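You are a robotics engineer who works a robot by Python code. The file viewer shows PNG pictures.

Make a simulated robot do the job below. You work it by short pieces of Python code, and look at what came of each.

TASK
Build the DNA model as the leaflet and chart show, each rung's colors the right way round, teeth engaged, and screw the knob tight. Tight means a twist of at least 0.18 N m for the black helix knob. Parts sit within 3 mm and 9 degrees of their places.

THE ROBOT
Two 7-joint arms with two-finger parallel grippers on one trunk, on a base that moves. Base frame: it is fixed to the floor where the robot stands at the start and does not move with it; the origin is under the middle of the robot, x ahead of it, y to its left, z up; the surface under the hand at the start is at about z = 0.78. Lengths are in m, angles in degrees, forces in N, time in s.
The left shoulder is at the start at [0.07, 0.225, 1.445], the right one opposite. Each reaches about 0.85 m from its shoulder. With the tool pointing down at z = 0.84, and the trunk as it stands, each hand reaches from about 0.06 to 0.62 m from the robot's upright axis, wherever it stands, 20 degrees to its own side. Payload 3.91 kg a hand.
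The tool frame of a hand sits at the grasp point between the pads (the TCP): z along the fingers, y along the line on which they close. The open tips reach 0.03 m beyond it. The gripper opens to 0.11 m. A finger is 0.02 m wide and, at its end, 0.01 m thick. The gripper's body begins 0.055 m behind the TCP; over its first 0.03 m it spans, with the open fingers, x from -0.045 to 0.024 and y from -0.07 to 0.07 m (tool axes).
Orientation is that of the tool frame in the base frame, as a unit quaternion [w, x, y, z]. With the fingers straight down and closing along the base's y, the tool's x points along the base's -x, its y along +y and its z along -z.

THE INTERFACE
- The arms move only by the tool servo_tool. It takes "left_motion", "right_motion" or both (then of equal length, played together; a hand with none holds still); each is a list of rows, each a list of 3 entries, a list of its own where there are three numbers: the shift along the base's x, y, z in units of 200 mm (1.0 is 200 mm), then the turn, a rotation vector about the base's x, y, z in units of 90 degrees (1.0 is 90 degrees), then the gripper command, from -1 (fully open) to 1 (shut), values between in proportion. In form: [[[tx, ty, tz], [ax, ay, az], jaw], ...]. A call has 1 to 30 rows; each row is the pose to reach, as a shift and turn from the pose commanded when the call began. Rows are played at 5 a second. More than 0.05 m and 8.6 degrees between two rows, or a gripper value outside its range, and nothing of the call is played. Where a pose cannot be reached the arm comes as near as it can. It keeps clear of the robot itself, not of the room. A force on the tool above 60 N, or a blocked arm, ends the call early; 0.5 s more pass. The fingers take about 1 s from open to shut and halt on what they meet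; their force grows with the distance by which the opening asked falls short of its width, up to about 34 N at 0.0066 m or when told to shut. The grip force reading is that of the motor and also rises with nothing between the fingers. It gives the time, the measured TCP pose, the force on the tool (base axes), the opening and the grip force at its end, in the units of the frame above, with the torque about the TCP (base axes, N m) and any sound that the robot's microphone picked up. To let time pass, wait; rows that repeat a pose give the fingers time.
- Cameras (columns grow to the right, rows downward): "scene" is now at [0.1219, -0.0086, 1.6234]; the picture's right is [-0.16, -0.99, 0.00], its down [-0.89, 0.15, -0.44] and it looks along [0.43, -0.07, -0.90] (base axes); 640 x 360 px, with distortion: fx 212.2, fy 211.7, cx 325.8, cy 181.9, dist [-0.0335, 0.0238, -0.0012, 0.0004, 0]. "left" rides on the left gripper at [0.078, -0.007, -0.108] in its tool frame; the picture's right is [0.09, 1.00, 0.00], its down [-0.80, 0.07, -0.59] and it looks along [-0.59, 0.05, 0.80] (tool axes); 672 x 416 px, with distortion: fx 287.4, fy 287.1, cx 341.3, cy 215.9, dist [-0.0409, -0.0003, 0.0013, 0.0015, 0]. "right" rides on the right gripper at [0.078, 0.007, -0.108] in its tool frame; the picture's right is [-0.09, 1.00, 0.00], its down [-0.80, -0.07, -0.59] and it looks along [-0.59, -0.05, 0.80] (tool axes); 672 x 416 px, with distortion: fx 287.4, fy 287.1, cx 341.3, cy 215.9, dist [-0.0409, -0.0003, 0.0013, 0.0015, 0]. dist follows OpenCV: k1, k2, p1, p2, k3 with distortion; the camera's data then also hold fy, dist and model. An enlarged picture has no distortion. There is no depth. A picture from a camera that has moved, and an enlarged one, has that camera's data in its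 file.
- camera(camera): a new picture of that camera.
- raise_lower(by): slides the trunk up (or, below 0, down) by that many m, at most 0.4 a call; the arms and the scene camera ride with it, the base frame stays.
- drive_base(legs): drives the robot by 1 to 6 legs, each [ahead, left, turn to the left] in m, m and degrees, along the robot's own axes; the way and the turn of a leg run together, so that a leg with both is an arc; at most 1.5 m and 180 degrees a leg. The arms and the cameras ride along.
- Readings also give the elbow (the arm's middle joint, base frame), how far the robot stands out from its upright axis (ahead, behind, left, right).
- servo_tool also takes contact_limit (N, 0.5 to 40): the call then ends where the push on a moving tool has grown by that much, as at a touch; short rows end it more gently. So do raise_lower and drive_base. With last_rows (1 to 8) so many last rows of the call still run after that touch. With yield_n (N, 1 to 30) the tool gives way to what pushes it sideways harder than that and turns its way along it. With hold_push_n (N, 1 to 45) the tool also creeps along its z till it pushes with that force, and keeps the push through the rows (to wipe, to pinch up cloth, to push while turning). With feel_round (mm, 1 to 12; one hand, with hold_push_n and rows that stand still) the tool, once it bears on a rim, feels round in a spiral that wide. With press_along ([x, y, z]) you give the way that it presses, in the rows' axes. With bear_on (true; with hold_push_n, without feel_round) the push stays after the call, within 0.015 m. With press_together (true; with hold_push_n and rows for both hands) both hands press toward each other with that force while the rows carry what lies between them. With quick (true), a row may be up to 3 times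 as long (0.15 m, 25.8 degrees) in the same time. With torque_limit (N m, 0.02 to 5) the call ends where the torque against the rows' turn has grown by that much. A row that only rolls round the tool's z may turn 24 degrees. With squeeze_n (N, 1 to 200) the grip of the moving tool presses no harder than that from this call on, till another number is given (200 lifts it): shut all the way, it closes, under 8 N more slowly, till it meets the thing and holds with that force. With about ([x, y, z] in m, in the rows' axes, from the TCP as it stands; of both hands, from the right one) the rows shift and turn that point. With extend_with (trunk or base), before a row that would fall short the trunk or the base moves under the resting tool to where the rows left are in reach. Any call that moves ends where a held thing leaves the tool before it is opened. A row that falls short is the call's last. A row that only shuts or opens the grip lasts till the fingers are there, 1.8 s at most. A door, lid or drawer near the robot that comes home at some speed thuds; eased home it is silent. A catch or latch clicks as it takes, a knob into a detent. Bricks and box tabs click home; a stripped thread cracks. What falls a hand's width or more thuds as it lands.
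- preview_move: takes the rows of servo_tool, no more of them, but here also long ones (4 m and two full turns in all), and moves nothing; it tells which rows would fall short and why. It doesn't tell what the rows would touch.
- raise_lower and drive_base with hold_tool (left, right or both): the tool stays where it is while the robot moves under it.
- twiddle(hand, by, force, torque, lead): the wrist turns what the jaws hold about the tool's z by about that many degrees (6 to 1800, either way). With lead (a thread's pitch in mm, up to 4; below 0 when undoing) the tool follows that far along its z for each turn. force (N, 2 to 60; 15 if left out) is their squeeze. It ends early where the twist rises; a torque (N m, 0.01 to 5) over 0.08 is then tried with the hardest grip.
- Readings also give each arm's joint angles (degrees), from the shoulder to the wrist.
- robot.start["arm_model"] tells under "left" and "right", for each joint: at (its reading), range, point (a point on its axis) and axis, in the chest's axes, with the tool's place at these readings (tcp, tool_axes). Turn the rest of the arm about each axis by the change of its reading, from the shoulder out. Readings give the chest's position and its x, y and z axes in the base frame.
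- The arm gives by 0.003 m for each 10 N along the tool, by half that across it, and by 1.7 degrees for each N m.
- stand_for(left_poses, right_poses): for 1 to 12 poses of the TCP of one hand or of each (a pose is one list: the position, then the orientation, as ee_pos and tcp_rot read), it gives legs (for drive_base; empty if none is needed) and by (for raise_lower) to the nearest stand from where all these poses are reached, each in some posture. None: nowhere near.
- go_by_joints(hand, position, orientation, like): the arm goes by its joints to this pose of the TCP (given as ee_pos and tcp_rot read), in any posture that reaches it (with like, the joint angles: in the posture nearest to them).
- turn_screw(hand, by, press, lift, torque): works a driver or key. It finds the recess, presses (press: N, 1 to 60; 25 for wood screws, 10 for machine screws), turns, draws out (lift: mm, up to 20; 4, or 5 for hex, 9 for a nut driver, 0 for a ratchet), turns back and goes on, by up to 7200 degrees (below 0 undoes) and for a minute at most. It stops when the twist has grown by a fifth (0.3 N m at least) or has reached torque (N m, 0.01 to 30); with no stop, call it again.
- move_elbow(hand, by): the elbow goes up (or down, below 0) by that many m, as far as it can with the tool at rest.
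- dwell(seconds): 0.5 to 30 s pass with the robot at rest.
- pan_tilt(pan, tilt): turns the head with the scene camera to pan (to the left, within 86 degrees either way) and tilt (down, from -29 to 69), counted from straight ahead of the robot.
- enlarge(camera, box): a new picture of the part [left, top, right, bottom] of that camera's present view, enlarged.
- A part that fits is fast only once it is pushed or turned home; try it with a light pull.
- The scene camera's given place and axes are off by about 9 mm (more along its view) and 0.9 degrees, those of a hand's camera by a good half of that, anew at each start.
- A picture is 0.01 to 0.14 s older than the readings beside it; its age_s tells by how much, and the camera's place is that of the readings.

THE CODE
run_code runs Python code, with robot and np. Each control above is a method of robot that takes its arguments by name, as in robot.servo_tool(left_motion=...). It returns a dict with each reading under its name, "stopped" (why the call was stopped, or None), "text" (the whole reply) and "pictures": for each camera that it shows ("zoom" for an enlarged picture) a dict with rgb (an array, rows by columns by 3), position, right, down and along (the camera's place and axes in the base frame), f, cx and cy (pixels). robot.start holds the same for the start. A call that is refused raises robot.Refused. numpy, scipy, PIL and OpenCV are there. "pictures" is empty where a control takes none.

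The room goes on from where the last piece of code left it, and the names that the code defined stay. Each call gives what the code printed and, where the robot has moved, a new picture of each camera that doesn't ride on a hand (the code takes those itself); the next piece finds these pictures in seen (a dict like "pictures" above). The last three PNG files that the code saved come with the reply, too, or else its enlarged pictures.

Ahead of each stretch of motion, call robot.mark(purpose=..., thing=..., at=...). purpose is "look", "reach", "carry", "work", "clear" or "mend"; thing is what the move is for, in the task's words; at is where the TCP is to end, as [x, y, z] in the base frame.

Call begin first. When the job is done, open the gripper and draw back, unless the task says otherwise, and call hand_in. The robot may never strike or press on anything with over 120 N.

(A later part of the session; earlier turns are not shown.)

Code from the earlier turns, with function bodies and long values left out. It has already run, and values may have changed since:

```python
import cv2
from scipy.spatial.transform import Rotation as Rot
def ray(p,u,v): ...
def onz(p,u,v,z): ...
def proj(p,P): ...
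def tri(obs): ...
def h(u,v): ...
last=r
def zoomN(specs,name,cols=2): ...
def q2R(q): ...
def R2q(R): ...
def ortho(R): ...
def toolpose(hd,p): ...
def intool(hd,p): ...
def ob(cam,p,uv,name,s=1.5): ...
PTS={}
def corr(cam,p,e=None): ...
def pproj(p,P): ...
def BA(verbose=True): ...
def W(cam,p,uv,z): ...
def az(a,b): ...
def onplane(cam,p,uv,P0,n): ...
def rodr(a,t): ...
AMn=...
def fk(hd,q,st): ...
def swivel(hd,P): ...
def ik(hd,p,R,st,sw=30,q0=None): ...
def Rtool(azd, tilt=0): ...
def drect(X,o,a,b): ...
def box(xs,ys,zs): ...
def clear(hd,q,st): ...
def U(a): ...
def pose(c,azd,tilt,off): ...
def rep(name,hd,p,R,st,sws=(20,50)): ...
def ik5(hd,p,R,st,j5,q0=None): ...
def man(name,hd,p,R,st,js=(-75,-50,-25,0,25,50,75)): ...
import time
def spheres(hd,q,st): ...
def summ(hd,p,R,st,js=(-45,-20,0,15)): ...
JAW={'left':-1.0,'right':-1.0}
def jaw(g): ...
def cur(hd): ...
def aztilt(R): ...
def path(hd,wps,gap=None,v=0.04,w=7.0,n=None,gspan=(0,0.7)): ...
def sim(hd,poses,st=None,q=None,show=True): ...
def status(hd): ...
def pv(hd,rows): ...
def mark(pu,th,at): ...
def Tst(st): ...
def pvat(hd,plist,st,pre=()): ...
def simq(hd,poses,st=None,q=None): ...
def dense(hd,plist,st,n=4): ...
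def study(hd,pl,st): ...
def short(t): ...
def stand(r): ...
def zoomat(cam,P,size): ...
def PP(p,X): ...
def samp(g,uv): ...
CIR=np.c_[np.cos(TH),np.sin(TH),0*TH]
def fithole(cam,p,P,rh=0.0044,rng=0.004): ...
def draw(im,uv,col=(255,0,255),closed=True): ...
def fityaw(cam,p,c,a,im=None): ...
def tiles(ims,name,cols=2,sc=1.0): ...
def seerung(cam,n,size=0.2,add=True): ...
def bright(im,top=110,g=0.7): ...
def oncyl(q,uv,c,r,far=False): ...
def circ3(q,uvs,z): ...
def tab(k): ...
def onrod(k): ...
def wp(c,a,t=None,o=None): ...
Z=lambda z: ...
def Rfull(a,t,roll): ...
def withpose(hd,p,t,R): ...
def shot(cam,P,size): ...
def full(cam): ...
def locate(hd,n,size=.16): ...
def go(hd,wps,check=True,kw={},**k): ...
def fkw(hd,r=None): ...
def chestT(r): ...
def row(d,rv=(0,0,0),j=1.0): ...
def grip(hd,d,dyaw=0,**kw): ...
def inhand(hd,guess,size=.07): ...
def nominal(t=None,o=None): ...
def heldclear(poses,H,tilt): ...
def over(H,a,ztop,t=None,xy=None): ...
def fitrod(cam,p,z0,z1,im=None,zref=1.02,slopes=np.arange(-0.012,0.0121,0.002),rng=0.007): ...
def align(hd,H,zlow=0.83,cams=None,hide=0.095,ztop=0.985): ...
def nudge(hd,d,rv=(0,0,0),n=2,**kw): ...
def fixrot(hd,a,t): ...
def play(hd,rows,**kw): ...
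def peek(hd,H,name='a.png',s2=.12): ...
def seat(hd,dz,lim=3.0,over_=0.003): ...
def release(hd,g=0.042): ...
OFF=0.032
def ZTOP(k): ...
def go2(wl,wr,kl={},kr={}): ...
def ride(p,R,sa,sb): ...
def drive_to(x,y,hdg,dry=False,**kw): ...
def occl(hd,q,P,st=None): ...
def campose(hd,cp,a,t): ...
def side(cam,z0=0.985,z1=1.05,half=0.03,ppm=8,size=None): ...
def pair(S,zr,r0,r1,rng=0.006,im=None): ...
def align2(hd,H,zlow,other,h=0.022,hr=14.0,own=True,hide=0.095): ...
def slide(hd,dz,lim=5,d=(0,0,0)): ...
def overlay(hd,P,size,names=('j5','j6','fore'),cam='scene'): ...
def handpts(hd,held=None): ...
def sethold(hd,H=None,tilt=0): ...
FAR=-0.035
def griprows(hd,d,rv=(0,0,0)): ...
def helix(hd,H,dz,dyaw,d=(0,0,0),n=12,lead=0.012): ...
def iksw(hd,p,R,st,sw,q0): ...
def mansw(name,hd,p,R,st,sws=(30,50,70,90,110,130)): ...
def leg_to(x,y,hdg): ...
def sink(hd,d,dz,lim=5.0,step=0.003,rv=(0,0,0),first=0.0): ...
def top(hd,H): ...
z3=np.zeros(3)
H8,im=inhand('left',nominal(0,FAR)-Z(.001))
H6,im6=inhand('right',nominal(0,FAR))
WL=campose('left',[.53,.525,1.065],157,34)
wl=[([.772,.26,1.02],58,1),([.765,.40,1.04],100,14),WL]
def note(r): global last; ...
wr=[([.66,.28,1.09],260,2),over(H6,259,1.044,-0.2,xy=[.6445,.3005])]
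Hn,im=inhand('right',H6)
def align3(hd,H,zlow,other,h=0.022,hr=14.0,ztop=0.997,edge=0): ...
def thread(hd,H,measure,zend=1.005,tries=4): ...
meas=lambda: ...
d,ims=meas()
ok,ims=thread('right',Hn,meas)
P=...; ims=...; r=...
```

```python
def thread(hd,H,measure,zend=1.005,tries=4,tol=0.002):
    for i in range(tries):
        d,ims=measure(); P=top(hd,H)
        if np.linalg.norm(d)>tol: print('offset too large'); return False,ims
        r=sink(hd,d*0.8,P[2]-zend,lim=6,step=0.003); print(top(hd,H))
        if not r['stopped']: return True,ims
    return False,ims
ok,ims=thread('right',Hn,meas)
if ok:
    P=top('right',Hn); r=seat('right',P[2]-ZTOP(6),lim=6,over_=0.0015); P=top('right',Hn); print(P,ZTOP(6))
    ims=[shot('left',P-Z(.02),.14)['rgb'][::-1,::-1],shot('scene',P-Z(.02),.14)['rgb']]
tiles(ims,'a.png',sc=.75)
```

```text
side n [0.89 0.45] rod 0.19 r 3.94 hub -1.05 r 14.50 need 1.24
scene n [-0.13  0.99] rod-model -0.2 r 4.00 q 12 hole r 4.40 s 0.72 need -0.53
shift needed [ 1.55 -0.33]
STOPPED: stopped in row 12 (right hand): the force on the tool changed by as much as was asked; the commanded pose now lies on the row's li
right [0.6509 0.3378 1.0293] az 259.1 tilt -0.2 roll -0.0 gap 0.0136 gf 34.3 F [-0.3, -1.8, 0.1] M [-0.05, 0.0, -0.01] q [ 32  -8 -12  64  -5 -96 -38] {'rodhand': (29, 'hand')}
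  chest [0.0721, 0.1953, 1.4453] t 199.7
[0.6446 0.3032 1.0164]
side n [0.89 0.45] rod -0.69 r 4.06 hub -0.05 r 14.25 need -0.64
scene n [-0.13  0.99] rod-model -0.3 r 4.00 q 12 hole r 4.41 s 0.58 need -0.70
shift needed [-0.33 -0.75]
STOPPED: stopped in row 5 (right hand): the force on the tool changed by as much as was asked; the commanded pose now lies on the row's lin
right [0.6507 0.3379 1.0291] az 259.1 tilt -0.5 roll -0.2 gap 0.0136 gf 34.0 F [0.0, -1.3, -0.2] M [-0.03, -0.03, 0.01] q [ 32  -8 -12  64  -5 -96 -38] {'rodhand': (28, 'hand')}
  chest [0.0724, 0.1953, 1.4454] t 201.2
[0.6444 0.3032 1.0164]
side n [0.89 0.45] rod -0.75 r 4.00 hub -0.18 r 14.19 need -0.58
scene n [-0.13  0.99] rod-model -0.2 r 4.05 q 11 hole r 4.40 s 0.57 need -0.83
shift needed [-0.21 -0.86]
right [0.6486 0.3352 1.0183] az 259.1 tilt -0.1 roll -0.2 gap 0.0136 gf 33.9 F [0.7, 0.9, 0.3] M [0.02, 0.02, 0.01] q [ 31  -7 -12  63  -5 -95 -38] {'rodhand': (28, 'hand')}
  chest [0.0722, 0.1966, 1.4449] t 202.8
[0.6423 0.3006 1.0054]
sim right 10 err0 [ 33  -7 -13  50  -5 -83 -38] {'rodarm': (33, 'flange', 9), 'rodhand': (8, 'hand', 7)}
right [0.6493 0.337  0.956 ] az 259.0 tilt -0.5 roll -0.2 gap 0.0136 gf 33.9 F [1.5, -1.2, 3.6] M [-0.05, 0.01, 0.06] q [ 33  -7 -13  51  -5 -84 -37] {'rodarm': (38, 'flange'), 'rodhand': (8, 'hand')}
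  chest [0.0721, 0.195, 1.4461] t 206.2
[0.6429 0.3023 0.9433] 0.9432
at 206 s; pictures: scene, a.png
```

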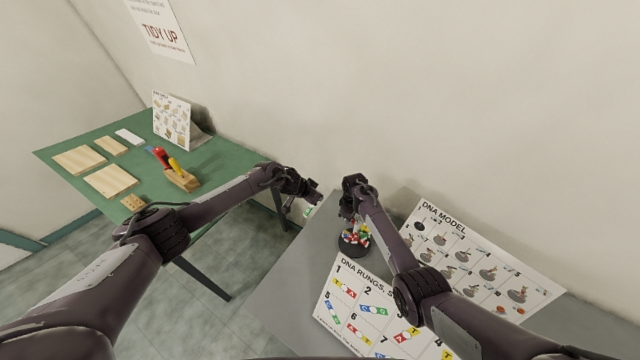

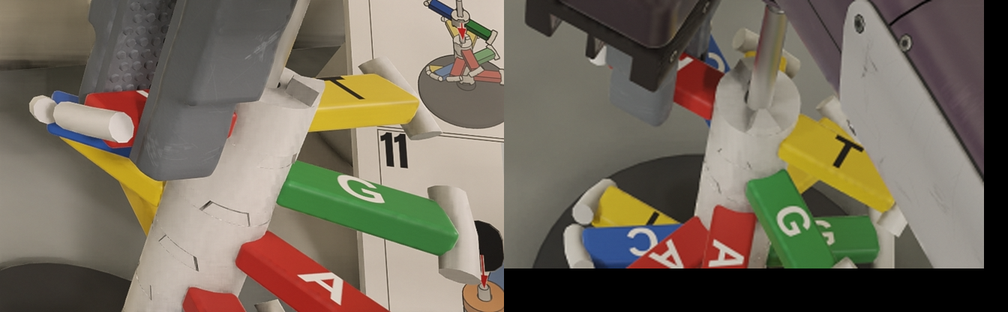

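```python
t,R=cur('right')
mark('clear','A-T rung 6',t+Z(.11))
release('right'); sethold('right')
KN=np.array([0.456,-0.323,0.79])
def mansw(name,hd,p,R,st,sws=(30,50,70,90,110,130)):
    for sw in sws:
        best=min((iksw(hd,p,R,st,sw,np.array(q0+[j7],float)) for j7 in (0,100,-100) for q0 in ([55,30,-80,70,-55,-10],[-10,15,50,90,-40,-65])),key=lambda x:(round(x[1],1),abs(x[0][6])))
        q,e=best
        if e<1: print(name,sw,np.round(q).astype(int),{k:v for k,v in clear(hd,q,st).items() if v[0]<60 and k!='rodhand'})
for st in (stand(last),(0.07,0.195,0,1.4445)):
    print(st)
    mansw('CGR1','right',*pose(tab('CG_R1'),174,0,FAR),st,(0,20,40,60))
    mansw('CGR1near','right',*pose(tab('CG_R1'),174,17,OFF),st,(0,20,40,60))
    mansw('spacer','right',*pose(tab('spacer')+Z(.005),250,20,0),st,(0,20,40,60))
    mansw('knob','right',*pose(KN,180,0,0),st,(0,20,40,60))
```

```text
right [0.6494 0.3374 0.954 ] az 259.0 tilt -0.3 roll -0.4 gap 0.042 gf 0.0 F [0.1, 0.3, -0.2] M [-0.01, -0.01, -0.01] q [ 32  -7 -13  51  -5 -84 -37] {'rodarm': (37, 'flange'), 'rodhand': (8, 'hand')}
  chest [0.0721, 0.1955, 1.446] t 207.8
(0.0721, 0.1955, np.float64(22.38979628369322), 1.446)
CGR1 0 [ -3 -10  74  80   0 -70 -46] {'chart': (2, 'fore'), 'leaf': (46, 'hand')}
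CGR1 20 [-15  -3  65  78 -30 -66  -8] {'chart': (51, 'fore'), 'leaf': (46, 'hand')}
CGR1 40 [-24   6  53  75 -45 -58  18] {'leaf': (46, 'hand')}
CGR1 60 [-31  17  40  74 -50 -47  38] {'leaf': (46, 'hand')}
CGR1near 0 [  4 -19 107  85 -36 -57 -46] {}
CGR1near 20 [-12 -19  89  84 -41 -49 -25] {}
CGR1near 40 [-26 -14  71  84 -41 -40  -7] {}
CGR1near 60 [-38  -7  54  85 -37 -31  10] {}
spacer 0 [  0 -10  98  74 -56 -75 -92] {}
spacer 20 [-12  -5  83  71 -68 -62 -69] {}
spacer 40 [-22   1  67  71 -69 -48 -55] {}
spacer 60 [-31   9  51  72 -65 -34 -42] {}
knob 0 [  3  12  77  56   0 -68 -55] {'chart': (38, 'fore'), 'leaf': (33, 'hand')}
knob 20 [ -6  17  69  53 -27 -64 -23] {'leaf': (33, 'hand')}
knob 40 [-12  24  58  49 -42 -55   1] {'leaf': (33, 'hand')}
knob 60 [-17  31  45  46 -50 -44  18] {'leaf': (33, 'hand')}
(0.07, 0.195, 0, 1.4445)
CGR1 0 [ -4  -3  36  75   0 -70 -30] {'chart': (34, 'fore'), 'leaf': (46, 'hand')}
CGR1 20 [ -9   9  28  73 -31 -66   8] {'leaf': (46, 'hand')}
CGR1 40 [ -9  21  16  70 -46 -57  34] {'leaf': (46, 'hand')}
CGR1 60 [ -8  33   0  68 -52 -46  53] {'leaf': (46, 'hand')}
CGR1near 0 [-13 -17  56  87 -25 -52 -30] {}
CGR1near 20 [-23  -6  41  87 -30 -47  -8] {}
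CGR1near 40 [-30   7  28  87 -30 -40  11] {}
CGR1near 60 [-35  21  15  87 -28 -34  29] {}
spacer 0 [ -5  -6  55  73 -54 -69 -75] {}
spacer 20 [-11   5  41  70 -63 -57 -54] {}
spacer 40 [-15  16  26  70 -63 -43 -39] {}
spacer 60 [-18  28  10  71 -59 -29 -26] {}
knob 0 [ 13  12  41  49   0 -67 -42] {'leaf': (33, 'hand')}
knob 20 [ 10  20  32  46 -25 -63 -13] {'leaf': (33, 'hand')}
knob 40 [ 10  28  19  41 -40 -55   9] {'leaf': (33, 'hand')}
knob 60 [ 13  34   3  37 -48 -44  25] {'leaf': (33, 'hand')}
at 208 s; pictures: scene
```

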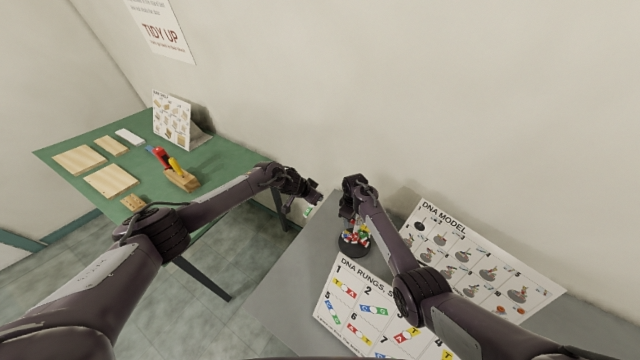

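```python
t=cur('right')[0]
for tl in (12,22):
    wr=[(t+Z(.04)+U(79)*.002,259,0),(t+Z(.11)+U(79)*.004,261,1),([.635,.14,1.07],255,9),([.53,-.09,1.03],228,tl),([.435,-.21,.97],200,tl),wp(tab('CG_R1')+Z(.075),174.2,0,FAR)]
    rows,poses=path('right',wr,v=.035); q=sim('right',poses); pv('right',rows); print([np.round(x[4:]).astype(int).tolist() for x in simq('right',poses)[2::2]]); sim('right',[pose(tab('CG_R1')+Z(z),174.2,0,FAR) for z in (.04,0)],q=q)
```

```text
sim right 28 err0 [ -2 -14  73  96  19 -81 -64] {'chart': (16, 'fore', 27), 'leaf': (65, 'hand', 18), 'rodarm': (43, 'flange', 0), 'rodhand': (13, 'hand', 0)}
preview: every row is in reach
[[-6, -94, -37], [-7, -101, -41], [-9, -103, -46], [-11, -105, -53], [-12, -106, -60], [-11, -106, -66], [-10, -104, -71], [-8, -102, -76], [-5, -100, -81], [-2, -96, -85], [1, -90, -85], [9, -84, -76], [17, -82, -66]]
sim right 2 err0 [  3 -11  78  80  14 -69 -64] {'chart': (-17, 'fore', 1), 'leaf': (47, 'hand', 1)}
sim right 29 err0 [  2 -13  73  94  38 -80 -83] {'chart': (15, 'fore', 28), 'leaf': (65, 'hand', 18), 'rodarm': (43, 'flange', 0), 'rodhand': (13, 'hand', 0)}
preview: every row is in reach
[[-6, -94, -37], [-7, -101, -41], [-9, -104, -46], [-11, -105, -53], [-12, -106, -61], [-11, -105, -70], [-9, -103, -81], [1, -102, -94], [5, -100, -102], [8, -97, -107], [11, -91, -110], [18, -83, -101], [31, -79, -89], [38, -80, -83]]
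sim right 2 err0 [  9 -10  84  78  28 -67 -81] {'chart': (-25, 'fore', 1), 'leaf': (47, 'hand', 1)}
at 208 s; pictures: scene
```

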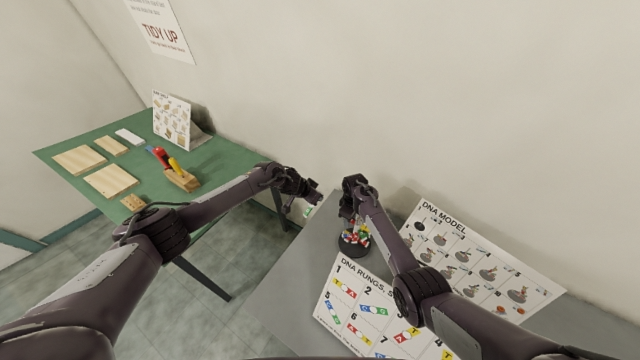

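```python
def fast(hd,poses,st=None,q=None):
    st=stand(last) if st is None else st; q=np.array(last[hd+'_joint angles'],float) if q is None else q.copy(); out=[]; err=0
    for p,R in poses:
        for it in range(3):
            t_,Rr,P,A=fk(hd,q,st); e=np.r_[p-t_,Rot.from_matrix(R@Rr.T).as_rotvec()*0.2]; J=np.vstack([np.cross(A,t_-P).T,A.T*0.2])
            q=q+np.degrees(J.T@np.linalg.solve(J@J.T+1e-6*np.eye(6),e))
        err=max(err,np.linalg.norm(e)); out.append(q)
    return np.array(out),err
def score(hd,poses,skip=0,st=None,q=None):
    st=stand(last) if st is None else st; Q,err=fast(hd,poses,st,q); rg=AMn[hd]['rg']
    cl=min(min(v[0] for k,v in clear(hd,q_,st).items() if k in('chart','leaf','wall')) for q_ in Q[skip::2].tolist()+[Q[-1].tolist()] for q_ in [np.array(q_)])
    pen=np.clip(rg[:,0]+4-Q,0,99).max()+np.clip(Q-rg[:,1]+4,0,99).max()+np.clip(-10-Q[:,1],0,99).max()+np.clip(np.minimum(-88-Q[:,5],38-np.abs(Q[:,6])),0,99).max()+err*2000+np.clip(np.abs(Q[:,4])-55,0,99).max()
    return min(cl,45)-5*pen-0.02*np.abs(np.diff(Q,axis=0)).sum(),cl,pen,Q
def search(hd,mk,x0,sg,tail=(),iters=150,**k):
    rng=np.random.default_rng(0); x=np.array(x0,float); f=lambda x:score(hd,path(hd,mk(x),**k)[1]+list(tail)); b=f(x)
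    for i in range(iters):
        y=x+rng.normal(size=len(x))*sg*(rng.random(len(x))<.5)*(1 if i<iters*.6 else .4); s=f(y)
        if s[0]>b[0]: x,b=y,s
    print('best',np.round(x,3),'clear',b[1],'pen %.1f'%b[2],np.round(b[3][-1])); return mk(x)
t0=time.time()
mk=lambda x:[(t+Z(.04)+U(79)*.002,259,0),(t+Z(.105)+U(79)*.004,260,1),([x[6],.14,1.055],x[0],x[1]),([x[7],-.09,1.03],x[2],x[3]),([.435,-.21,.97],x[4],x[5]),wp(tab('CG_R1')+Z(.06),174.2,0,FAR)]
tail=[pose(tab('CG_R1')+Z(z),174.2,0,FAR) for z in (.03,0)]
w1=search('right',mk,[255,5,225,0,195,-3,.635,.53],np.array([12,5,12,5,12,5,.01,.01]),tail,v=.035)
print(time.time()-t0)
rows,poses=path('right',w1,v=.035); q=sim('right',poses); pv('right',rows); print(np.round(fast('right',poses)[0][1::2]).astype(int))
```

```text
best [333.21    1.775 279.118  -8.77  183.003  -5.22    0.652   0.53 ] clear 9 pen 4.3 [ -5.  -9.  73.  80.  -5. -70. -41.]
4.427848815917969
sim right 30 err0 [ -5 -13  74  93  -5 -79 -42] {'chart': (24, 'fore', 29), 'leaf': (66, 'hand', 15), 'rodarm': (48, 'flange', 0), 'rodhand': (16, 'hand', 0)}
preview: every row is in reach
[[  32   -8  -12   58   -5  -91  -37]
 [  31   -8   -8   69  -11 -100  -44]
 [  28   -7   -2   74  -22 -102  -60]
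 [  25   -7    7   78  -33 -105  -77]
 [  23   -8   18   83  -44 -109  -97]
 [  18   -8   30   92  -48 -111 -107]
 [   6   -8   37  105  -46 -108 -100]
 [  -3   -7   42  113  -43 -104  -89]
 [  -7   -7   47  114  -37 -103  -79]
 [  -8   -7   50  113  -30 -104  -69]
 [  -8   -6   53  112  -23 -104  -60]
 [  -8   -6   57  110  -16 -104  -50]
 [  -8   -8   61  108  -10 -102  -42]
 [  -7  -12   70  100   -5  -89  -40]
 [  -5  -13   74   93   -6  -79  -41]]
at 208 s; pictures: scene
```

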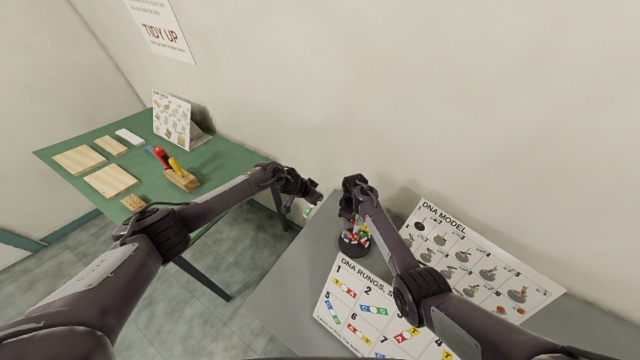

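```python
wr=[(t+Z(.04)+U(79)*.002,259,0),(t+Z(.11)+U(79)*.004,262,0),([.635,.14,1.065],262,3),([.525,-.09,1.03],228,0),([.435,-.225,.98],190,2),wp(tab('CG_R1')+Z(.085)-[0,.01,0],168,14,FAR)]
rows,poses=path('right',wr,v=.035); print(np.round(fast('right',poses)[0][1::3]).astype(int)); s=score('right',poses); print(s[1:3])
assert s[1]>=35
mark('reach','C-G rung 7',wp(tab('CG_R1'),174.2,0,FAR)[0])
r=go('right',wr,v=.035); print(last['right_elbow'],swivel('right',fk('right',np.array(last['right_joint angles']),stand(last))[2]))
for sw in (0,15,30,40):
    q,e=iksw('right',*cur('right'),stand(last),sw,np.array(last['right_joint angles'])); print(sw,np.round(q),fk('right',q,stand(last))[2][3]); sim('right',dense('right',[pose(tab('CG_R1')+Z(z),174.2,0,FAR) for z in (.035,0)],stand(last)),q=q)
```

```text
[[  32   -8  -13   55   -5  -88  -37]
 [  29   -7   -9   72   -8 -102  -41]
 [  18   -4    3   89  -12 -106  -50]
 [  11   -4   17   99  -15 -108  -61]
 [   2   -5   28  109  -13 -108  -62]
 [  -5   -7   40  114   -9 -106  -61]
 [  -6  -10   56  114   -4 -102  -64]
 [  -3  -12   70  109    3  -96  -63]
 [   9  -18   90  104    6  -81  -67]]
(24, np.float64(9.396939150148828))
Traceback (most recent call last):
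  File "code104", line 3, in <module>
    assert s[1]>=35
           ^^^^^^^^
AssertionError
at 208 s; pictures: none, as the robot has not moved
```

```python
mark('reach','C-G rung 7',wp(tab('CG_R1'),174.2,0,FAR)[0])
wr=[(t+Z(.04)+U(79)*.002,259,0),(t+Z(.11)+U(79)*.003,260,0),([.63,.30,1.085],262,0)]
r=go('right',wr,v=.03); assert not r['stopped']
def swing(x,y,hdg,hold='left',minc=35):
    leg=leg_to(x,y,hdg); x0,y0,h0=last['robot x, y, heading']; s0=np.array(stand(last)); D=np.array([x-x0,y-y0,hdg-h0,0]); w={}
    for hd in ('left','right'):
        q=np.array(last[hd+'_joint angles'],float); worst={}
        for u in np.linspace(0,1,13):
            st=tuple(s0+u*D)
            if hd==hold: q=sim(hd,[cur(hd)],st,q,show=False)
            for k_,v in clear(hd,q,st).items(): worst[k_]=min(worst.get(k_,(999,)),v)
        print(hd,'ends',fk(hd,q,st)[0],np.round(q),{k_:v for k_,v in worst.items() if v[0]<100}); assert min(v[0] for v in worst.values())>=minc
    r=note(robot.drive_base(legs=[leg],**({'hold_tool':hold} if hold else {}))); print(last['robot x, y, heading'],last['time']); status('left'); status('right'); return r
r=swing(0.068,0.193,-23)
wr=[([.445,-.20,.99],195,0),wp(tab('CG_R1')+Z(.045),174.2,0,FAR)]
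rows,poses=path('right',wr,v=.03); q=sim('right',poses); pv('right',rows); print(np.round(fast('right',poses)[0][1::3]).astype(int)); sim('right',[pose(tab('CG_R1')+Z(z),174.2,0,FAR) for z in (.02,0)],q=q)
```

```text
sim right 8 err0 [  26   -7   -9   80   -8 -107  -41] {'rodarm': (41, 'flange', 0), 'rodhand': (12, 'hand', 0)}
preview: every row is in reach
right [0.6295 0.2987 1.0857] az 261.7 tilt 0.1 roll 0.2 gap 0.042 gf 0.0 F [-0.5, -0.1, 0.3] M [0.01, 0.01, 0.04] q [  25   -7   -8   82   -9 -108  -41] {'rodhand': (48, 'hand')}
  chest [0.0719, 0.1954, 1.446] t 209.9
  miss mm [-0.5 -1.3  0.7]
left ends [0.6506 0.48   1.0209] [ 30.  92. -75. 101. -11.  -8.  92.] {}
right ends [ 0.5353 -0.1298  1.09  ] [  25.   -7.   -8.   82.   -9. -108.  -41.] {'chart': (91, 'upper'), 'leaf': (71, 'hand'), 'rodhand': (48, 'hand')}
[0.0672, 0.1944, -23.8] 216.8
left [0.654  0.4709 1.0229] az 155.8 tilt 34.0 roll -0.1 gap 0.0137 gf 34.2 F [0.1, 0.4, -0.5] M [0.01, 0.01, 0.01] q [ 23  93 -69 102 -10  -8  92] {}
right [ 0.5313 -0.1406  1.0845] az 215.5 tilt 0.2 roll 0.3 gap 0.042 gf 0.1 F [0.6, -0.4, -0.4] M [0.0, -0.04, -0.01] q [  25   -7   -7   82   -9 -108  -41] {}
sim right 12 err0 [  7   0   3  69   4 -77 -25] {'chart': (49, 'j5', 11), 'leaf': (64, 'hand', 11)}
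preview: every row is in reach
[[  22   -5   -6   83   -8 -106  -40]
 [  13   -2   -2   87   -5 -100  -35]
 [   8    0    1   82   -1  -90  -30]
 [   7    0    3   71    3  -78  -26]]
sim right 2 err0 [ 11   0   4  57   3 -68 -25] {'chart': (46, 'fore', 1), 'leaf': (47, 'hand', 1)}
at 217 s; pictures: scene
```

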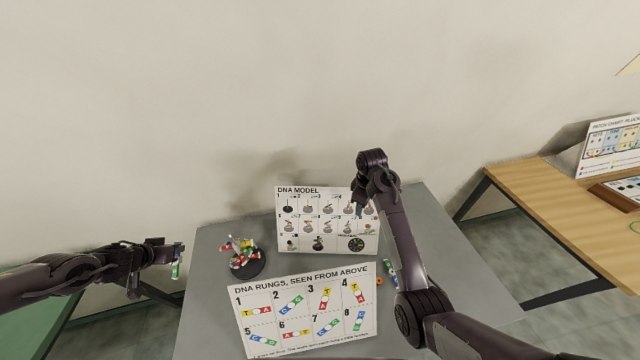

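```python
wr=[([.445,-.20,.98],204,0),wp(tab('CG_R1')+Z(.045),174.2,0,FAR)]
r=go('right',wr,v=.03); assert not r['stopped']
psp=shot('right',PTS['spacer'],.08); pk4=shot('right',KN,.08)
c,a,im=locate('right','CG_R1',.2); assert abs(a-174.2)<2
go('right',[wp(c,a,0,FAR)],v=.015)
c,a,im=locate('right','CG_R1',.2)
d=wp(c,a,0,FAR)[0]-cur('right')[0]; print(d*1000,d@U(a)*1000,d@U(a+90)*1000)
tiles([im,psp['rgb']],'a.png',sc=.75)
```

```text
sim right 12 err0 [  7  -1   3  69   5 -77 -26] {'chart': (48, 'j5', 11), 'leaf': (64, 'hand', 11)}
preview: every row is in reach
right [ 0.4013 -0.2249  0.8614] az 174.3 tilt 0.0 roll -0.2 gap 0.042 gf 0.1 F [0.4, 0.1, 0.5] M [-0.01, 0.01, 0.02] q [  7   0   3  70   4 -77 -25] {'chart': (49, 'j5')}
  chest [0.0695, 0.1938, 1.4466] t 220.2
  miss mm [ 0.8 -0.8  2.4]
locate CG_R1 [ 0.3647 -0.2208  0.801 ] [-1.  -0.2] r 4.16 s 0.83 az 174.3 lat 0.1
sim right 6 err0 [ 11   0   4  57   3 -68 -25] {'chart': (46, 'fore', 5), 'leaf': (47, 'hand', 5)}
preview: every row is in reach
right [ 0.4014 -0.2235  0.8119] az 174.2 tilt -0.1 roll 0.1 gap 0.042 gf 0.1 F [-0.9, 0.6, 0.3] M [0.01, 0.03, -0.01] q [ 11   0   4  58   3 -68 -25] {'chart': (47, 'fore'), 'leaf': (48, 'hand')}
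  chest [0.0697, 0.1936, 1.4466] t 221.8
  miss mm [ 1.9  0.7 -2.1]
locate CG_R1 [ 0.3657 -0.2198  0.801 ] [-0.   0.8] r 4.22 s 0.77 az 174.1 lat 0.2
[-0.9221  0.1268  2.0825] 0.9302505100754243 -0.0316651669934555
at 222 s; pictures: scene, a.png
```

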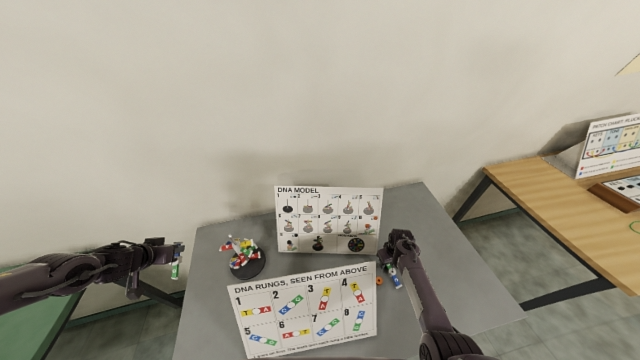

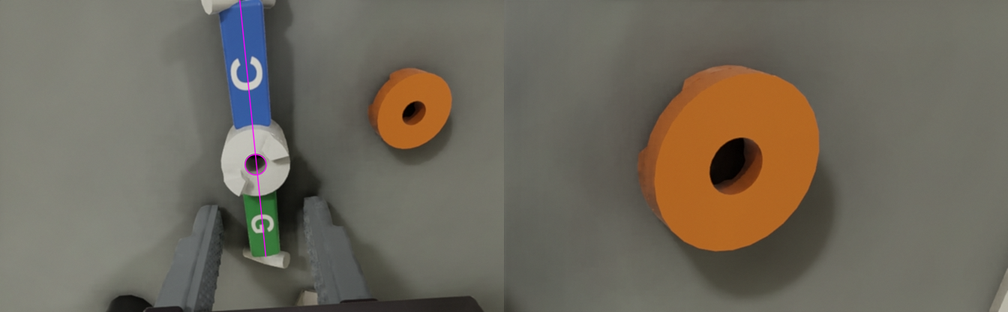

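```python
play('right',griprows('right',z3)[1:]); assert abs(last['right_finger_gap']-.0138)<.001
T7=aztilt(cur('right')[1])[1]
H7,im=inhand('right',nominal(0,FAR)-Z(.001)); sethold('right',H7,0)
B2=(0.072,0.1955,22.4,1.4455)
pp,RR=ride([.635,.25,1.085],Rtool(115),B2,stand(last)); print(pp,aztilt(RR))
t=cur('right')[0]
wr=[(t+Z(.035),172,0),([.415,-.25,.875],125,0),([.45,-.23,.97],92,0),(pp,aztilt(RR)[0],0)]
rows,poses=path('right',wr,v=.03); print(np.round(fast('right',poses)[0][1::2,4:]).astype(int).tolist()); s=score('right',poses); print(s[1:3]); assert s[1]>=30
mark('carry','C-G rung 7',over(H7,115,ZTOP(7),0)[0])
r=go('right',wr,v=.03); assert not r['stopped']
r=swing(0.068,0.193,22.2)
```

```text
right [ 0.401  -0.2231  0.812 ] az 174.2 tilt 0.1 roll -0.1 gap 0.0138 gf 34.2 F [0.4, -0.3, 0.5] M [-0.02, 0.05, 0.02] q [ 11   0   4  58   3 -68 -25] {'chart': (46, 'fore'), 'leaf': (48, 'hand')}
  chest [0.0694, 0.1939, 1.4466] t 223.8
in hand [35.4573 -0.4536 11.9999] r 4.43 s 0.68
[ 0.4985 -0.1747  1.0861] (np.float64(68.80854964146629), np.float64(0.0))
[[4, -73, -24], [10, -76, -18], [16, -76, -12], [22, -76, -5], [29, -77, 2], [39, -83, 10], [51, -91, 19], [61, -102, 31], [65, -113, 44], [65, -117, 51]]
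(33, np.float64(24.88739585298206))
sim right 20 err0 [  30    8  -30   80   58 -115   56] {'chart': (45, 'fore', 0), 'leaf': (33, 'hand', 0)}
preview: every row is in reach
right [ 0.4973 -0.1743  1.0849] az 68.9 tilt -0.1 roll 0.3 gap 0.0138 gf 33.8 F [-0.6, 0.1, 0.0] M [-0.02, 0.03, -0.01] q [  29    9  -30   83   56 -115   57] {}
  chest [0.0711, 0.1928, 1.4468] t 228.3
  miss mm [-1.2  0.4 -1.2]
left ends [0.6536 0.4711 1.0228] [ 58.  20. -73.  58. -44. -13.  62.] {}
right ends [0.6311 0.24   1.0889] [  29.    9.  -30.   83.   56. -115.   57.] {'chart': (85, 'upper'), 'leaf': (74, 'hand'), 'rodhand': (48, 'hand')}
[0.065, 0.1913, 21.3] 235.0
left [0.6592 0.4589 1.0235] az 154.8 tilt 33.9 roll -0.2 gap 0.0137 gf 33.6 F [0.0, -0.6, 0.5] M [-0.02, -0.01, 0.0] q [ 57  20 -70  60 -45 -16  61] {}
right [0.6327 0.2341 1.0838] az 113.8 tilt 0.0 roll 0.2 gap 0.0138 gf 34.3 F [0.9, -0.1, -0.2] M [0.0, 0.02, 0.01] q [  29    9  -30   83   56 -115   57] {'rodhand': (47, 'hand')}
at 235 s; pictures: scene, 1002_zoom.png
```

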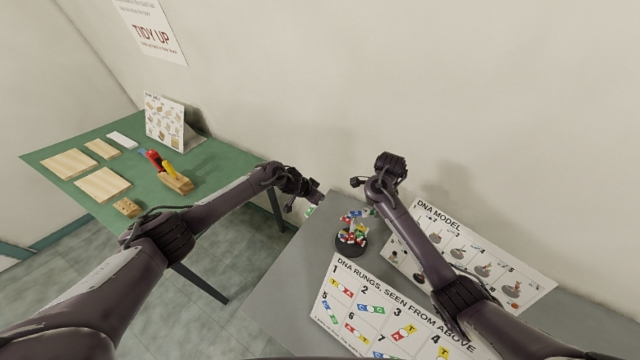

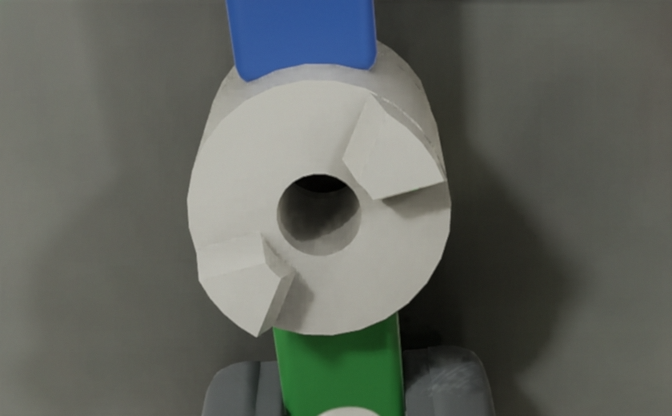

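```python
wr=[over(H7,115,1.044,0.0,xy=[.644,.301])]
heldclear(path('right',wr,v=.02)[1],H7,0)
r=go('right',wr,v=.02); assert not r['stopped']
note(robot.dwell(seconds=0.5))
Hn,im=inhand('right',H7); P=top('right',Hn); print(P)
t,R=cur('right'); zs_=np.linspace(.01,.082,9); sim('right',[(t-Z(z),R) for z in zs_]); pv('right',[row(-Z(z)) for z in zs_])
meas=lambda:align3('right',Hn,0.958,'left')
d,ims=meas(); tiles(ims,'a.png',sc=.75)
```

```text
held vs rod mm 9 row 4
sim right 5 err0 [  34   -2  -24   66   53 -104   54] {'rodhand': (27, 'hand', 2)}
preview: every row is in reach
right [0.659  0.2694 1.0582] az 115.2 tilt 0.1 roll -0.1 gap 0.0138 gf 33.6 F [-0.3, -0.1, 0.1] M [-0.01, -0.02, 0.0] q [  33   -1  -24   68   54 -105   54] {'rodhand': (31, 'hand')}
  chest [0.073, 0.1943, 1.4454] t 236.5
  miss mm [-0.4  0.3  2.2]
in hand [35.521  -0.2998 11.9998] r 4.44 s 0.63
[0.6434 0.3008 1.0466]
sim right 9 err0 [ 31 -10 -11  55  47 -86  53] {'rodarm': (52, 'flange', 8), 'rodhand': (18, 'hand', 8)}
preview: every row is in reach
side n [0.9  0.44] rod -0.56 r 3.94 hub -0.13 r 14.12 need -0.44
scene n [-0.14  0.99] rod-model -0.3 r 4.00 q 13 hole r 4.38 s 0.73 need -1.21
shift needed [ 0.11 -1.21]
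at 237 s; pictures: scene, a.png
```

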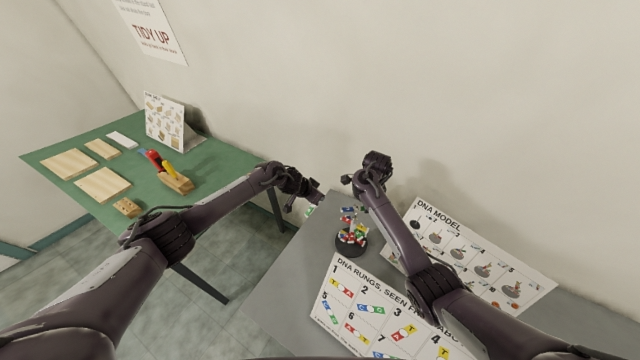

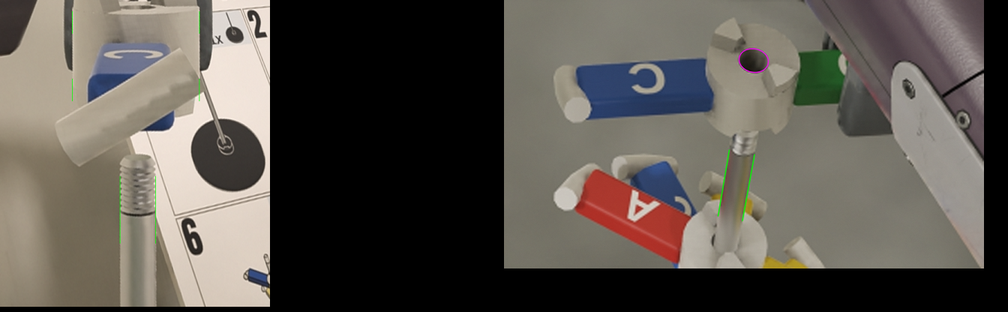

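```python
ok,ims=thread('right',Hn,meas)
if ok:
    P=top('right',Hn); r=seat('right',P[2]-ZTOP(7),lim=6,over_=0.0015); P=top('right',Hn); print(P,ZTOP(7))
    ims=[shot('left',P-Z(.02),.14)['rgb'][::-1,::-1],shot('scene',P-Z(.02),.12)['rgb']]
tiles(ims,'a.png',sc=.75)
```

```text
side n [0.9  0.44] rod -0.56 r 3.94 hub -0.13 r 14.12 need -0.44
scene n [-0.14  0.99] rod-model -0.3 r 4.00 q 12 hole r 4.39 s 0.73 need -1.21
shift needed [ 0.11 -1.21]
right [0.6573 0.2679 1.0179] az 115.1 tilt 0.0 roll 0.0 gap 0.0138 gf 34.0 F [0.6, 0.4, -0.5] M [-0.02, -0.02, -0.02] q [ 31  -5 -18  63  53 -96  52] {'rodhand': (27, 'hand')}
  chest [0.073, 0.1943, 1.4454] t 241.2
[0.642  0.2999 1.0059]
sim right 8 err0 [ 31 -10 -11  55  48 -86  53] {'rodarm': (52, 'flange', 7), 'rodhand': (18, 'hand', 7)}
right [0.6573 0.269  0.9787] az 115.2 tilt -0.3 roll 0.1 gap 0.0138 gf 34.0 F [0.4, -0.7, 4.3] M [0.05, 0.06, 0.01] q [ 31 -10 -11  57  48 -87  52] {'rodarm': (59, 'flange'), 'rodhand': (25, 'hand')}
  chest [0.0734, 0.1937, 1.4466] t 243.7
[0.6419 0.3011 0.9669] 0.9652000000000001
at 244 s; pictures: scene, a.png
```

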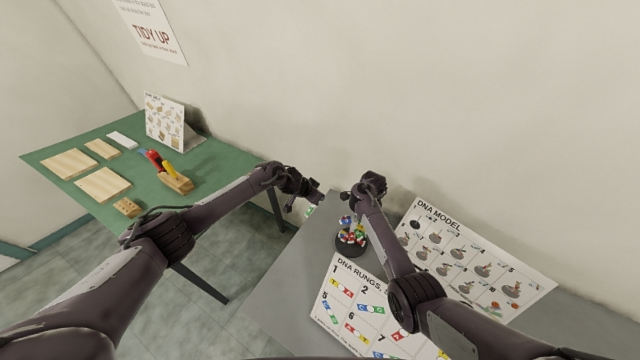

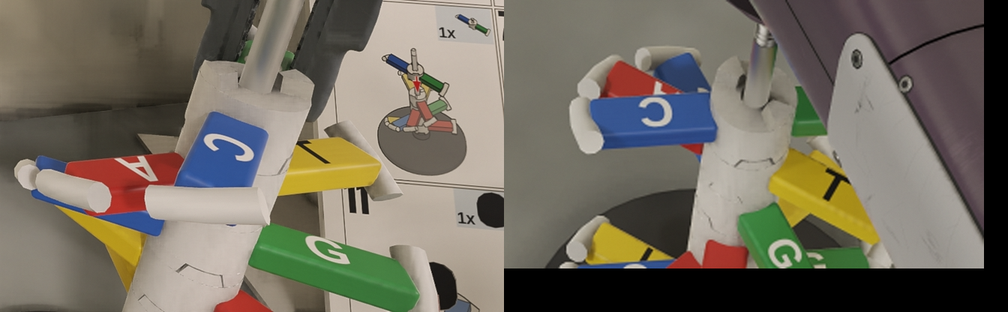

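```python
t,R=cur('right')
mark('clear','C-G rung 7',t+Z(.09))
release('right'); sethold('right')
t=cur('right')[0]
mk=lambda x:[(t+Z(.035)+U(295)*.002,115,0),([.655,.235,1.05],x[0],x[1]),([x[4],.19,x[5]],x[2],x[3]),([.63,.125,1.05],186,24)]
w1=search('right',mk,[130,8,160,20,.645,1.05],np.array([8,4,8,4,.004,.003]),v=.03,iters=80)
rows,poses=path('right',w1,v=.03); q=sim('right',poses); pv('right',rows); print(np.round(fast('right',poses)[0][1::2]).astype(int).tolist())
B3=(0.072,0.195,6,1.4455); q=sim('right',[poses[-1]]*2,B3,q)
pl=[cur('left'),(np.array([.67,.38,1.08]),Rtool(152,15))]+[(over(H8,151,z,0)[0],Rtool(151)) for z in (1.045,1.02,1.0,.985)]
print(short(pvat('left',pl,B3))); sim('left',dense('left',pl,B3)[3:],B3)
```

```text
right [0.6584 0.2681 0.9801] az 114.9 tilt -0.1 roll -0.1 gap 0.0421 gf 0.0 F [0.8, -0.3, 0.2] M [0.01, -0.01, 0.0] q [ 31  -9 -12  57  49 -88  52] {'rodhand': (27, 'hand')}
  chest [0.0722, 0.1945, 1.446] t 246.7
best [129.533   8.562 155.307  28.925   0.651   1.044] clear 71 pen 0.2 [ -3.   6.  -5. 108.  20. -82.   1.]
sim right 16 err0 [ -3   6  -4 108  17 -82   4] {'rodarm': (64, 'flange', 0), 'rodhand': (30, 'hand', 0)}
preview: every row is in reach
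[[32, -7, -16, 59, 51, -93, 52], [31, 2, -28, 70, 53, -103, 48], [29, 9, -35, 77, 50, -103, 45], [27, 15, -43, 83, 49, -99, 45], [22, 21, -45, 90, 48, -92, 40], [10, 20, -31, 99, 40, -84, 25], [0, 12, -13, 106, 27, -81, 9], [-3, 6, -5, 108, 20, -82, 1]]
sim right 2 err0 [ 10   3 -21  96  16 -81   5] {}
ok
sim left 21 err2 [ 67 -13 -35   2 -52 -55  38] {'rodhand': (22, 'hand', 6)}
at 247 s; pictures: scene
```

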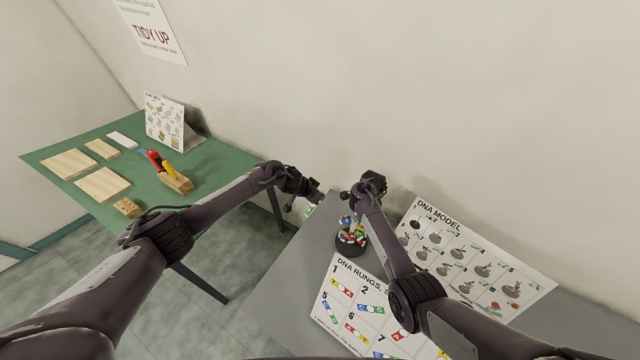

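```python
for B3 in ((0.072,0.195,-3,1.4455),(0.11,0.21,0,1.4455),(0.12,0.22,-6,1.4455),(0.14,0.21,3,1.4455)):
    s0=np.array(stand(last)); ql=None
    for u in np.linspace(.2,1,5): ql=sim('left',[cur('left')],tuple(s0+u*(np.array(B3)-s0)),ql,show=False)
    wl=[([.668,.38,1.08],152,16),over(H8,151,1.045,0)]; ps=path('left',wl,v=.03)[1]+[(over(H8,151,z,0)[0],Rtool(151)) for z in (1.02,1.0,.985)]
    print(B3,np.round(ql),'sw',round(swivel('left',fk('left',ql,B3)[2])),short(pvat('left',[cur('left')]+ps,B3))); print(np.round(fast('left',ps,B3,ql)[0][-4:]).astype(int).tolist())
    sim('right',[poses[-1]]*2,B3,q)
mansw('8top','left',*ps[-4],(0.11,0.21,0,1.4455),(0,10,70,90,110,130,150))
```

```text
(0.072, 0.195, -3, 1.4455) [ 42.  59. -62.  87. -38. -16.  75.] sw 88 ok
[[70, 10, -71, 38, -84, -23, 88], [69, 8, -72, 35, -80, -23, 85], [68, 7, -73, 31, -77, -22, 82], [67, 5, -74, 27, -75, -22, 80]]
sim right 2 err0 [ 16  -2 -28  87  14 -80   5] {}
(0.11, 0.21, 0, 1.4455) [ 41.  58. -63.  94. -37. -20.  76.] sw 86 ok
[[68, 9, -71, 49, -86, -26, 96], [66, 8, -72, 46, -82, -26, 93], [65, 7, -74, 43, -79, -26, 90], [64, 6, -74, 40, -77, -25, 88]]
sim right 2 err0 [  7   3 -26  99  15 -82   6] {}
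(0.12, 0.22, -6, 1.4455) [ 36.  68. -64. 101. -32. -20.  81.] sw 93 ok
[[65, 20, -69, 61, -88, -26, 104], [63, 19, -70, 59, -85, -27, 101], [62, 18, -71, 56, -82, -27, 99], [61, 17, -72, 54, -79, -27, 97]]
sim right 2 err0 [  9   1 -30  97  14 -81   5] {}
(0.14, 0.21, 3, 1.4455) [ 40.  58. -65.  98. -37. -22.  76.] sw 85 ok
[[66, 9, -72, 56, -88, -27, 100], [65, 8, -73, 53, -84, -27, 97], [63, 8, -74, 50, -81, -27, 95], [62, 7, -75, 48, -79, -27, 93]]
sim right 2 err0 [  1   8 -27 108  18 -83   7] {}
8top 0 [  28   -8  -15   72    0 -101  -12] {}
8top 110 [ 79  10 -97  54 -77  -3 105] {}
8top 130 [  90    8 -119   60  -64   14  117] {}
8top 150 [ 100    1 -141   66  -44   28  133] {}
at 247 s; pictures: scene
```

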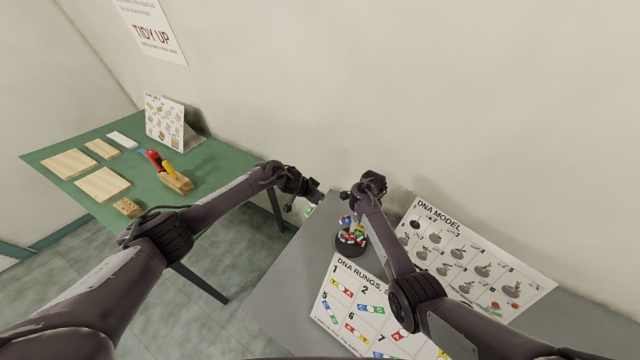

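```python
r=go('right',w1,v=.03); assert not r['stopped']
mark('carry','C-G rung 8',over(H8,151,ZTOP(8),0)[0])
r=note(robot.drive_base(legs=[leg_to(0.07,0.195,-8)],hold_tool='both')); print(last['robot x, y, heading']); status('left'); status('right'); assert not r['stopped']
wl=[([.668,.38,1.085],152,16),over(H8,151,1.044,0,xy=[.644,.3005])]
heldclear(path('left',wl,v=.03)[1],H8,0)
r=go('left',wl,v=.03); assert not r['stopped']
note(robot.dwell(seconds=0.5))
Hn,im=inhand('left',H8); P=top('left',Hn); print(P)
t,R=cur('left'); zs_=np.linspace(.01,.06,6); pv('left',[row(-Z(z)) for z in zs_])
meas=lambda:align3('left',Hn,0.978,'right')
d,ims=meas(); tiles(ims+[full('right')],'a.png',3,sc=.66)
```

```text
sim right 16 err0 [ -3   6  -4 108  17 -82   4] {'rodarm': (64, 'flange', 0), 'rodhand': (30, 'hand', 0)}
preview: every row is in reach
right [0.6282 0.1273 1.0444] az 185.9 tilt 24.3 roll 0.4 gap 0.0421 gf 0.0 F [0.4, -0.2, -0.1] M [-0.01, 0.01, -0.03] q [ -4   6  -4 109  18 -81   2] {}
  chest [0.0723, 0.1935, 1.4464] t 251.1
  miss mm [-1.8  2.3 -5.6]
[0.0692, 0.1956, -6.7]
left [0.6535 0.4733 1.0273] az 156.0 tilt 34.2 roll -0.1 gap 0.0137 gf 34.2 F [0.4, -0.4, 0.4] M [0.05, 0.0, 0.01] q [ 34  68 -58  94 -34 -16  78] {}
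right [0.6318 0.1414 1.0445] az 187.2 tilt 23.9 roll -0.1 gap 0.0421 gf 0.0 F [0.0, 0.4, -0.5] M [-0.01, 0.02, 0.01] q [ 18  -5 -32  84  14 -78   5] {}
held vs rod mm 9 row 9
sim left 10 err0 [ 70  19 -74  50 -84 -20  95] {'rodhand': (26, 'hand', 7)}
preview: every row is in reach
left [0.6749 0.2827 1.0554] az 151.2 tilt 0.3 roll -0.1 gap 0.0137 gf 34.4 F [0.5, -0.4, -0.8] M [-0.01, -0.02, -0.01] q [ 76  21 -88  55 -79  -9 101] {'rodhand': (31, 'hand')}
  chest [0.0783, 0.1948, 1.446] t 258.7
  miss mm [-0.4 -0.2 -0.6]
in hand [35.9907  0.0316 12.0019] r 4.50 s 0.47
[0.6435 0.2999 1.0432]
preview: every row is in reach
side n [-0.78  0.63] rod 0.75 r 3.88 hub -0.19 r 13.94 need 0.94
scene n [-0.27  0.96] rod-model -0.2 r 3.90 q 13 hole r 4.38 s 0.66 need 1.28
shift needed [-0.17  1.29]
at 259 s; pictures: scene, a.png
```

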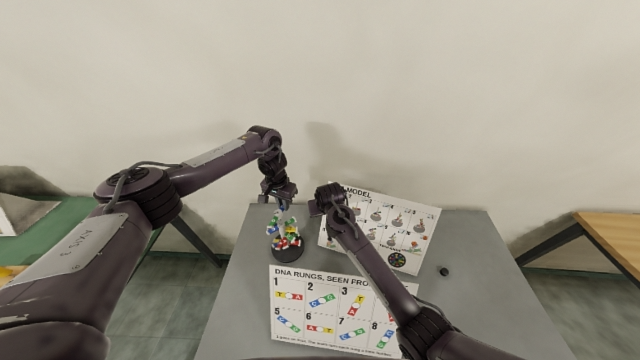

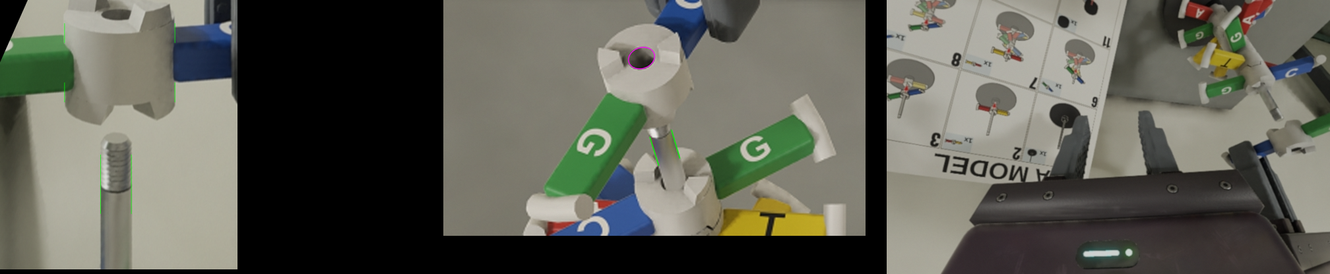

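```python
r=sink('left',d*0.9,P[2]-1.005,lim=6,step=0.003); P=top('left',Hn); print(P)
if not r['stopped']:
    r=seat('left',P[2]-ZTOP(8),lim=6,over_=0.0015); P=top('left',Hn); print(P,ZTOP(8))
S=side('right',z0=.96,z1=1.028)
tiles([cv2.resize(S['im'],None,fx=.75,fy=.75),shot('scene',P-Z(.02),.12)['rgb']],'a.png',sc=.75)
```

```text
left [0.6748 0.282  1.0163] az 151.2 tilt 0.3 roll -0.1 gap 0.0137 gf 33.7 F [-0.3, 0.2, -0.5] M [0.05, 0.0, -0.03] q [ 74  18 -93  51 -74  -7 100] {'rodhand': (27, 'hand')}
  chest [0.0783, 0.1948, 1.4457] t 262.6
[0.6433 0.2993 1.0041]
sim left 6 err0 [ 72  16 -94  46 -71  -6  97] {'rodhand': (28, 'hand', 0)}
left [0.6755 0.2825 0.9999] az 151.0 tilt 0.3 roll -0.1 gap 0.0137 gf 33.8 F [0.5, 0.0, -0.9] M [0.0, 0.02, -0.01] q [ 72  17 -94  48 -72  -7  98] {'rodhand': (27, 'hand')}
  chest [0.0783, 0.1948, 1.4457] t 264.4
[0.6441 0.2999 0.9877] 0.9872000000000001
at 264 s; pictures: scene, a.png
```

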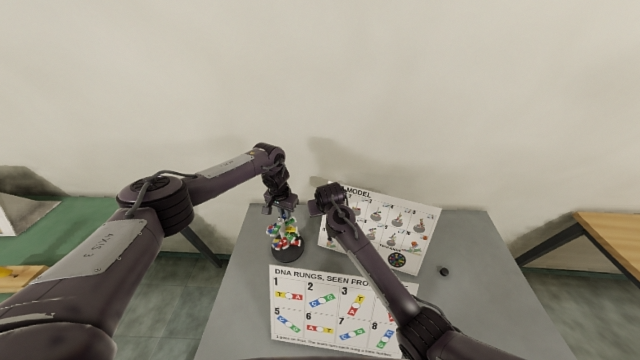

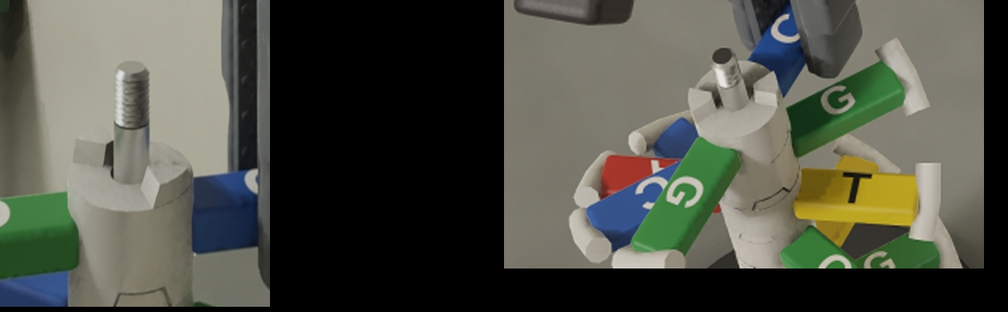

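```python
t,R=cur('left')
mark('clear','C-G rung 8',t+Z(.07))
release('left'); sethold('left')
t=cur('left')[0]
SP=np.r_[PTS['spacer'][:2],0.7905]
WL=campose('left',[.52,.52,1.055],160,34)
wl=[(t+Z(.035),151,0),([.672,.32,1.08],152,6),([.66,.42,1.06],156,22),WL]
wr=[([.56,-.03,1.03],182,24),([.45,-.17,.98],180,20),([.37,-.18,.90],192,17),wp(SP+Z(.045),195,17,0)]
rows,poses=path('right',wr,v=.035); print(np.round(fast('right',poses)[0][1::2]).astype(int).tolist()); s=score('right',poses+[pose(SP,195,17,0)]); print(s[1:3],clear('right',s[3][-1],stand(last)))
if s[1]>=35:
    mark('reach','orange spacer',wp(SP,195,17,0)[0])
    go2(wl,wr,kl=dict(v=.03),kr=dict(v=.035,gap=0.052))
    tiles([full('right'),seerung('right','spacer',.12,add=False)],'a.png',sc=.75)
```

```text
left [0.6756 0.2821 0.9999] az 151.0 tilt -0.3 roll 0.2 gap 0.0423 gf 0.0 F [0.0, 0.3, -0.9] M [0.01, 0.03, 0.02] q [ 73  17 -94  48 -72  -7  98] {'rodhand': (28, 'hand')}
  chest [0.0783, 0.1947, 1.4457] t 265.5
[[15, -3, -29, 87, 13, -79, 4], [7, 0, -21, 96, 11, -79, 0], [0, 0, -11, 103, 7, -79, -5], [-6, -5, 2, 107, 0, -78, -12], [-8, -11, 16, 109, -7, -78, -19], [-9, -17, 29, 110, -13, -77, -26], [-11, -21, 39, 108, -22, -74, -35], [-13, -21, 45, 101, -29, -68, -41], [-16, -20, 41, 97, -26, -63, -43]]
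(29, np.float64(14.666903987110805)) {'chart': (33, 'j6'), 'leaf': (80, 'hand'), 'wall': (411, 'hand'), 'rodarm': (522, 'j6'), 'rodhand': (482, 'hand')}
at 266 s; pictures: scene
```

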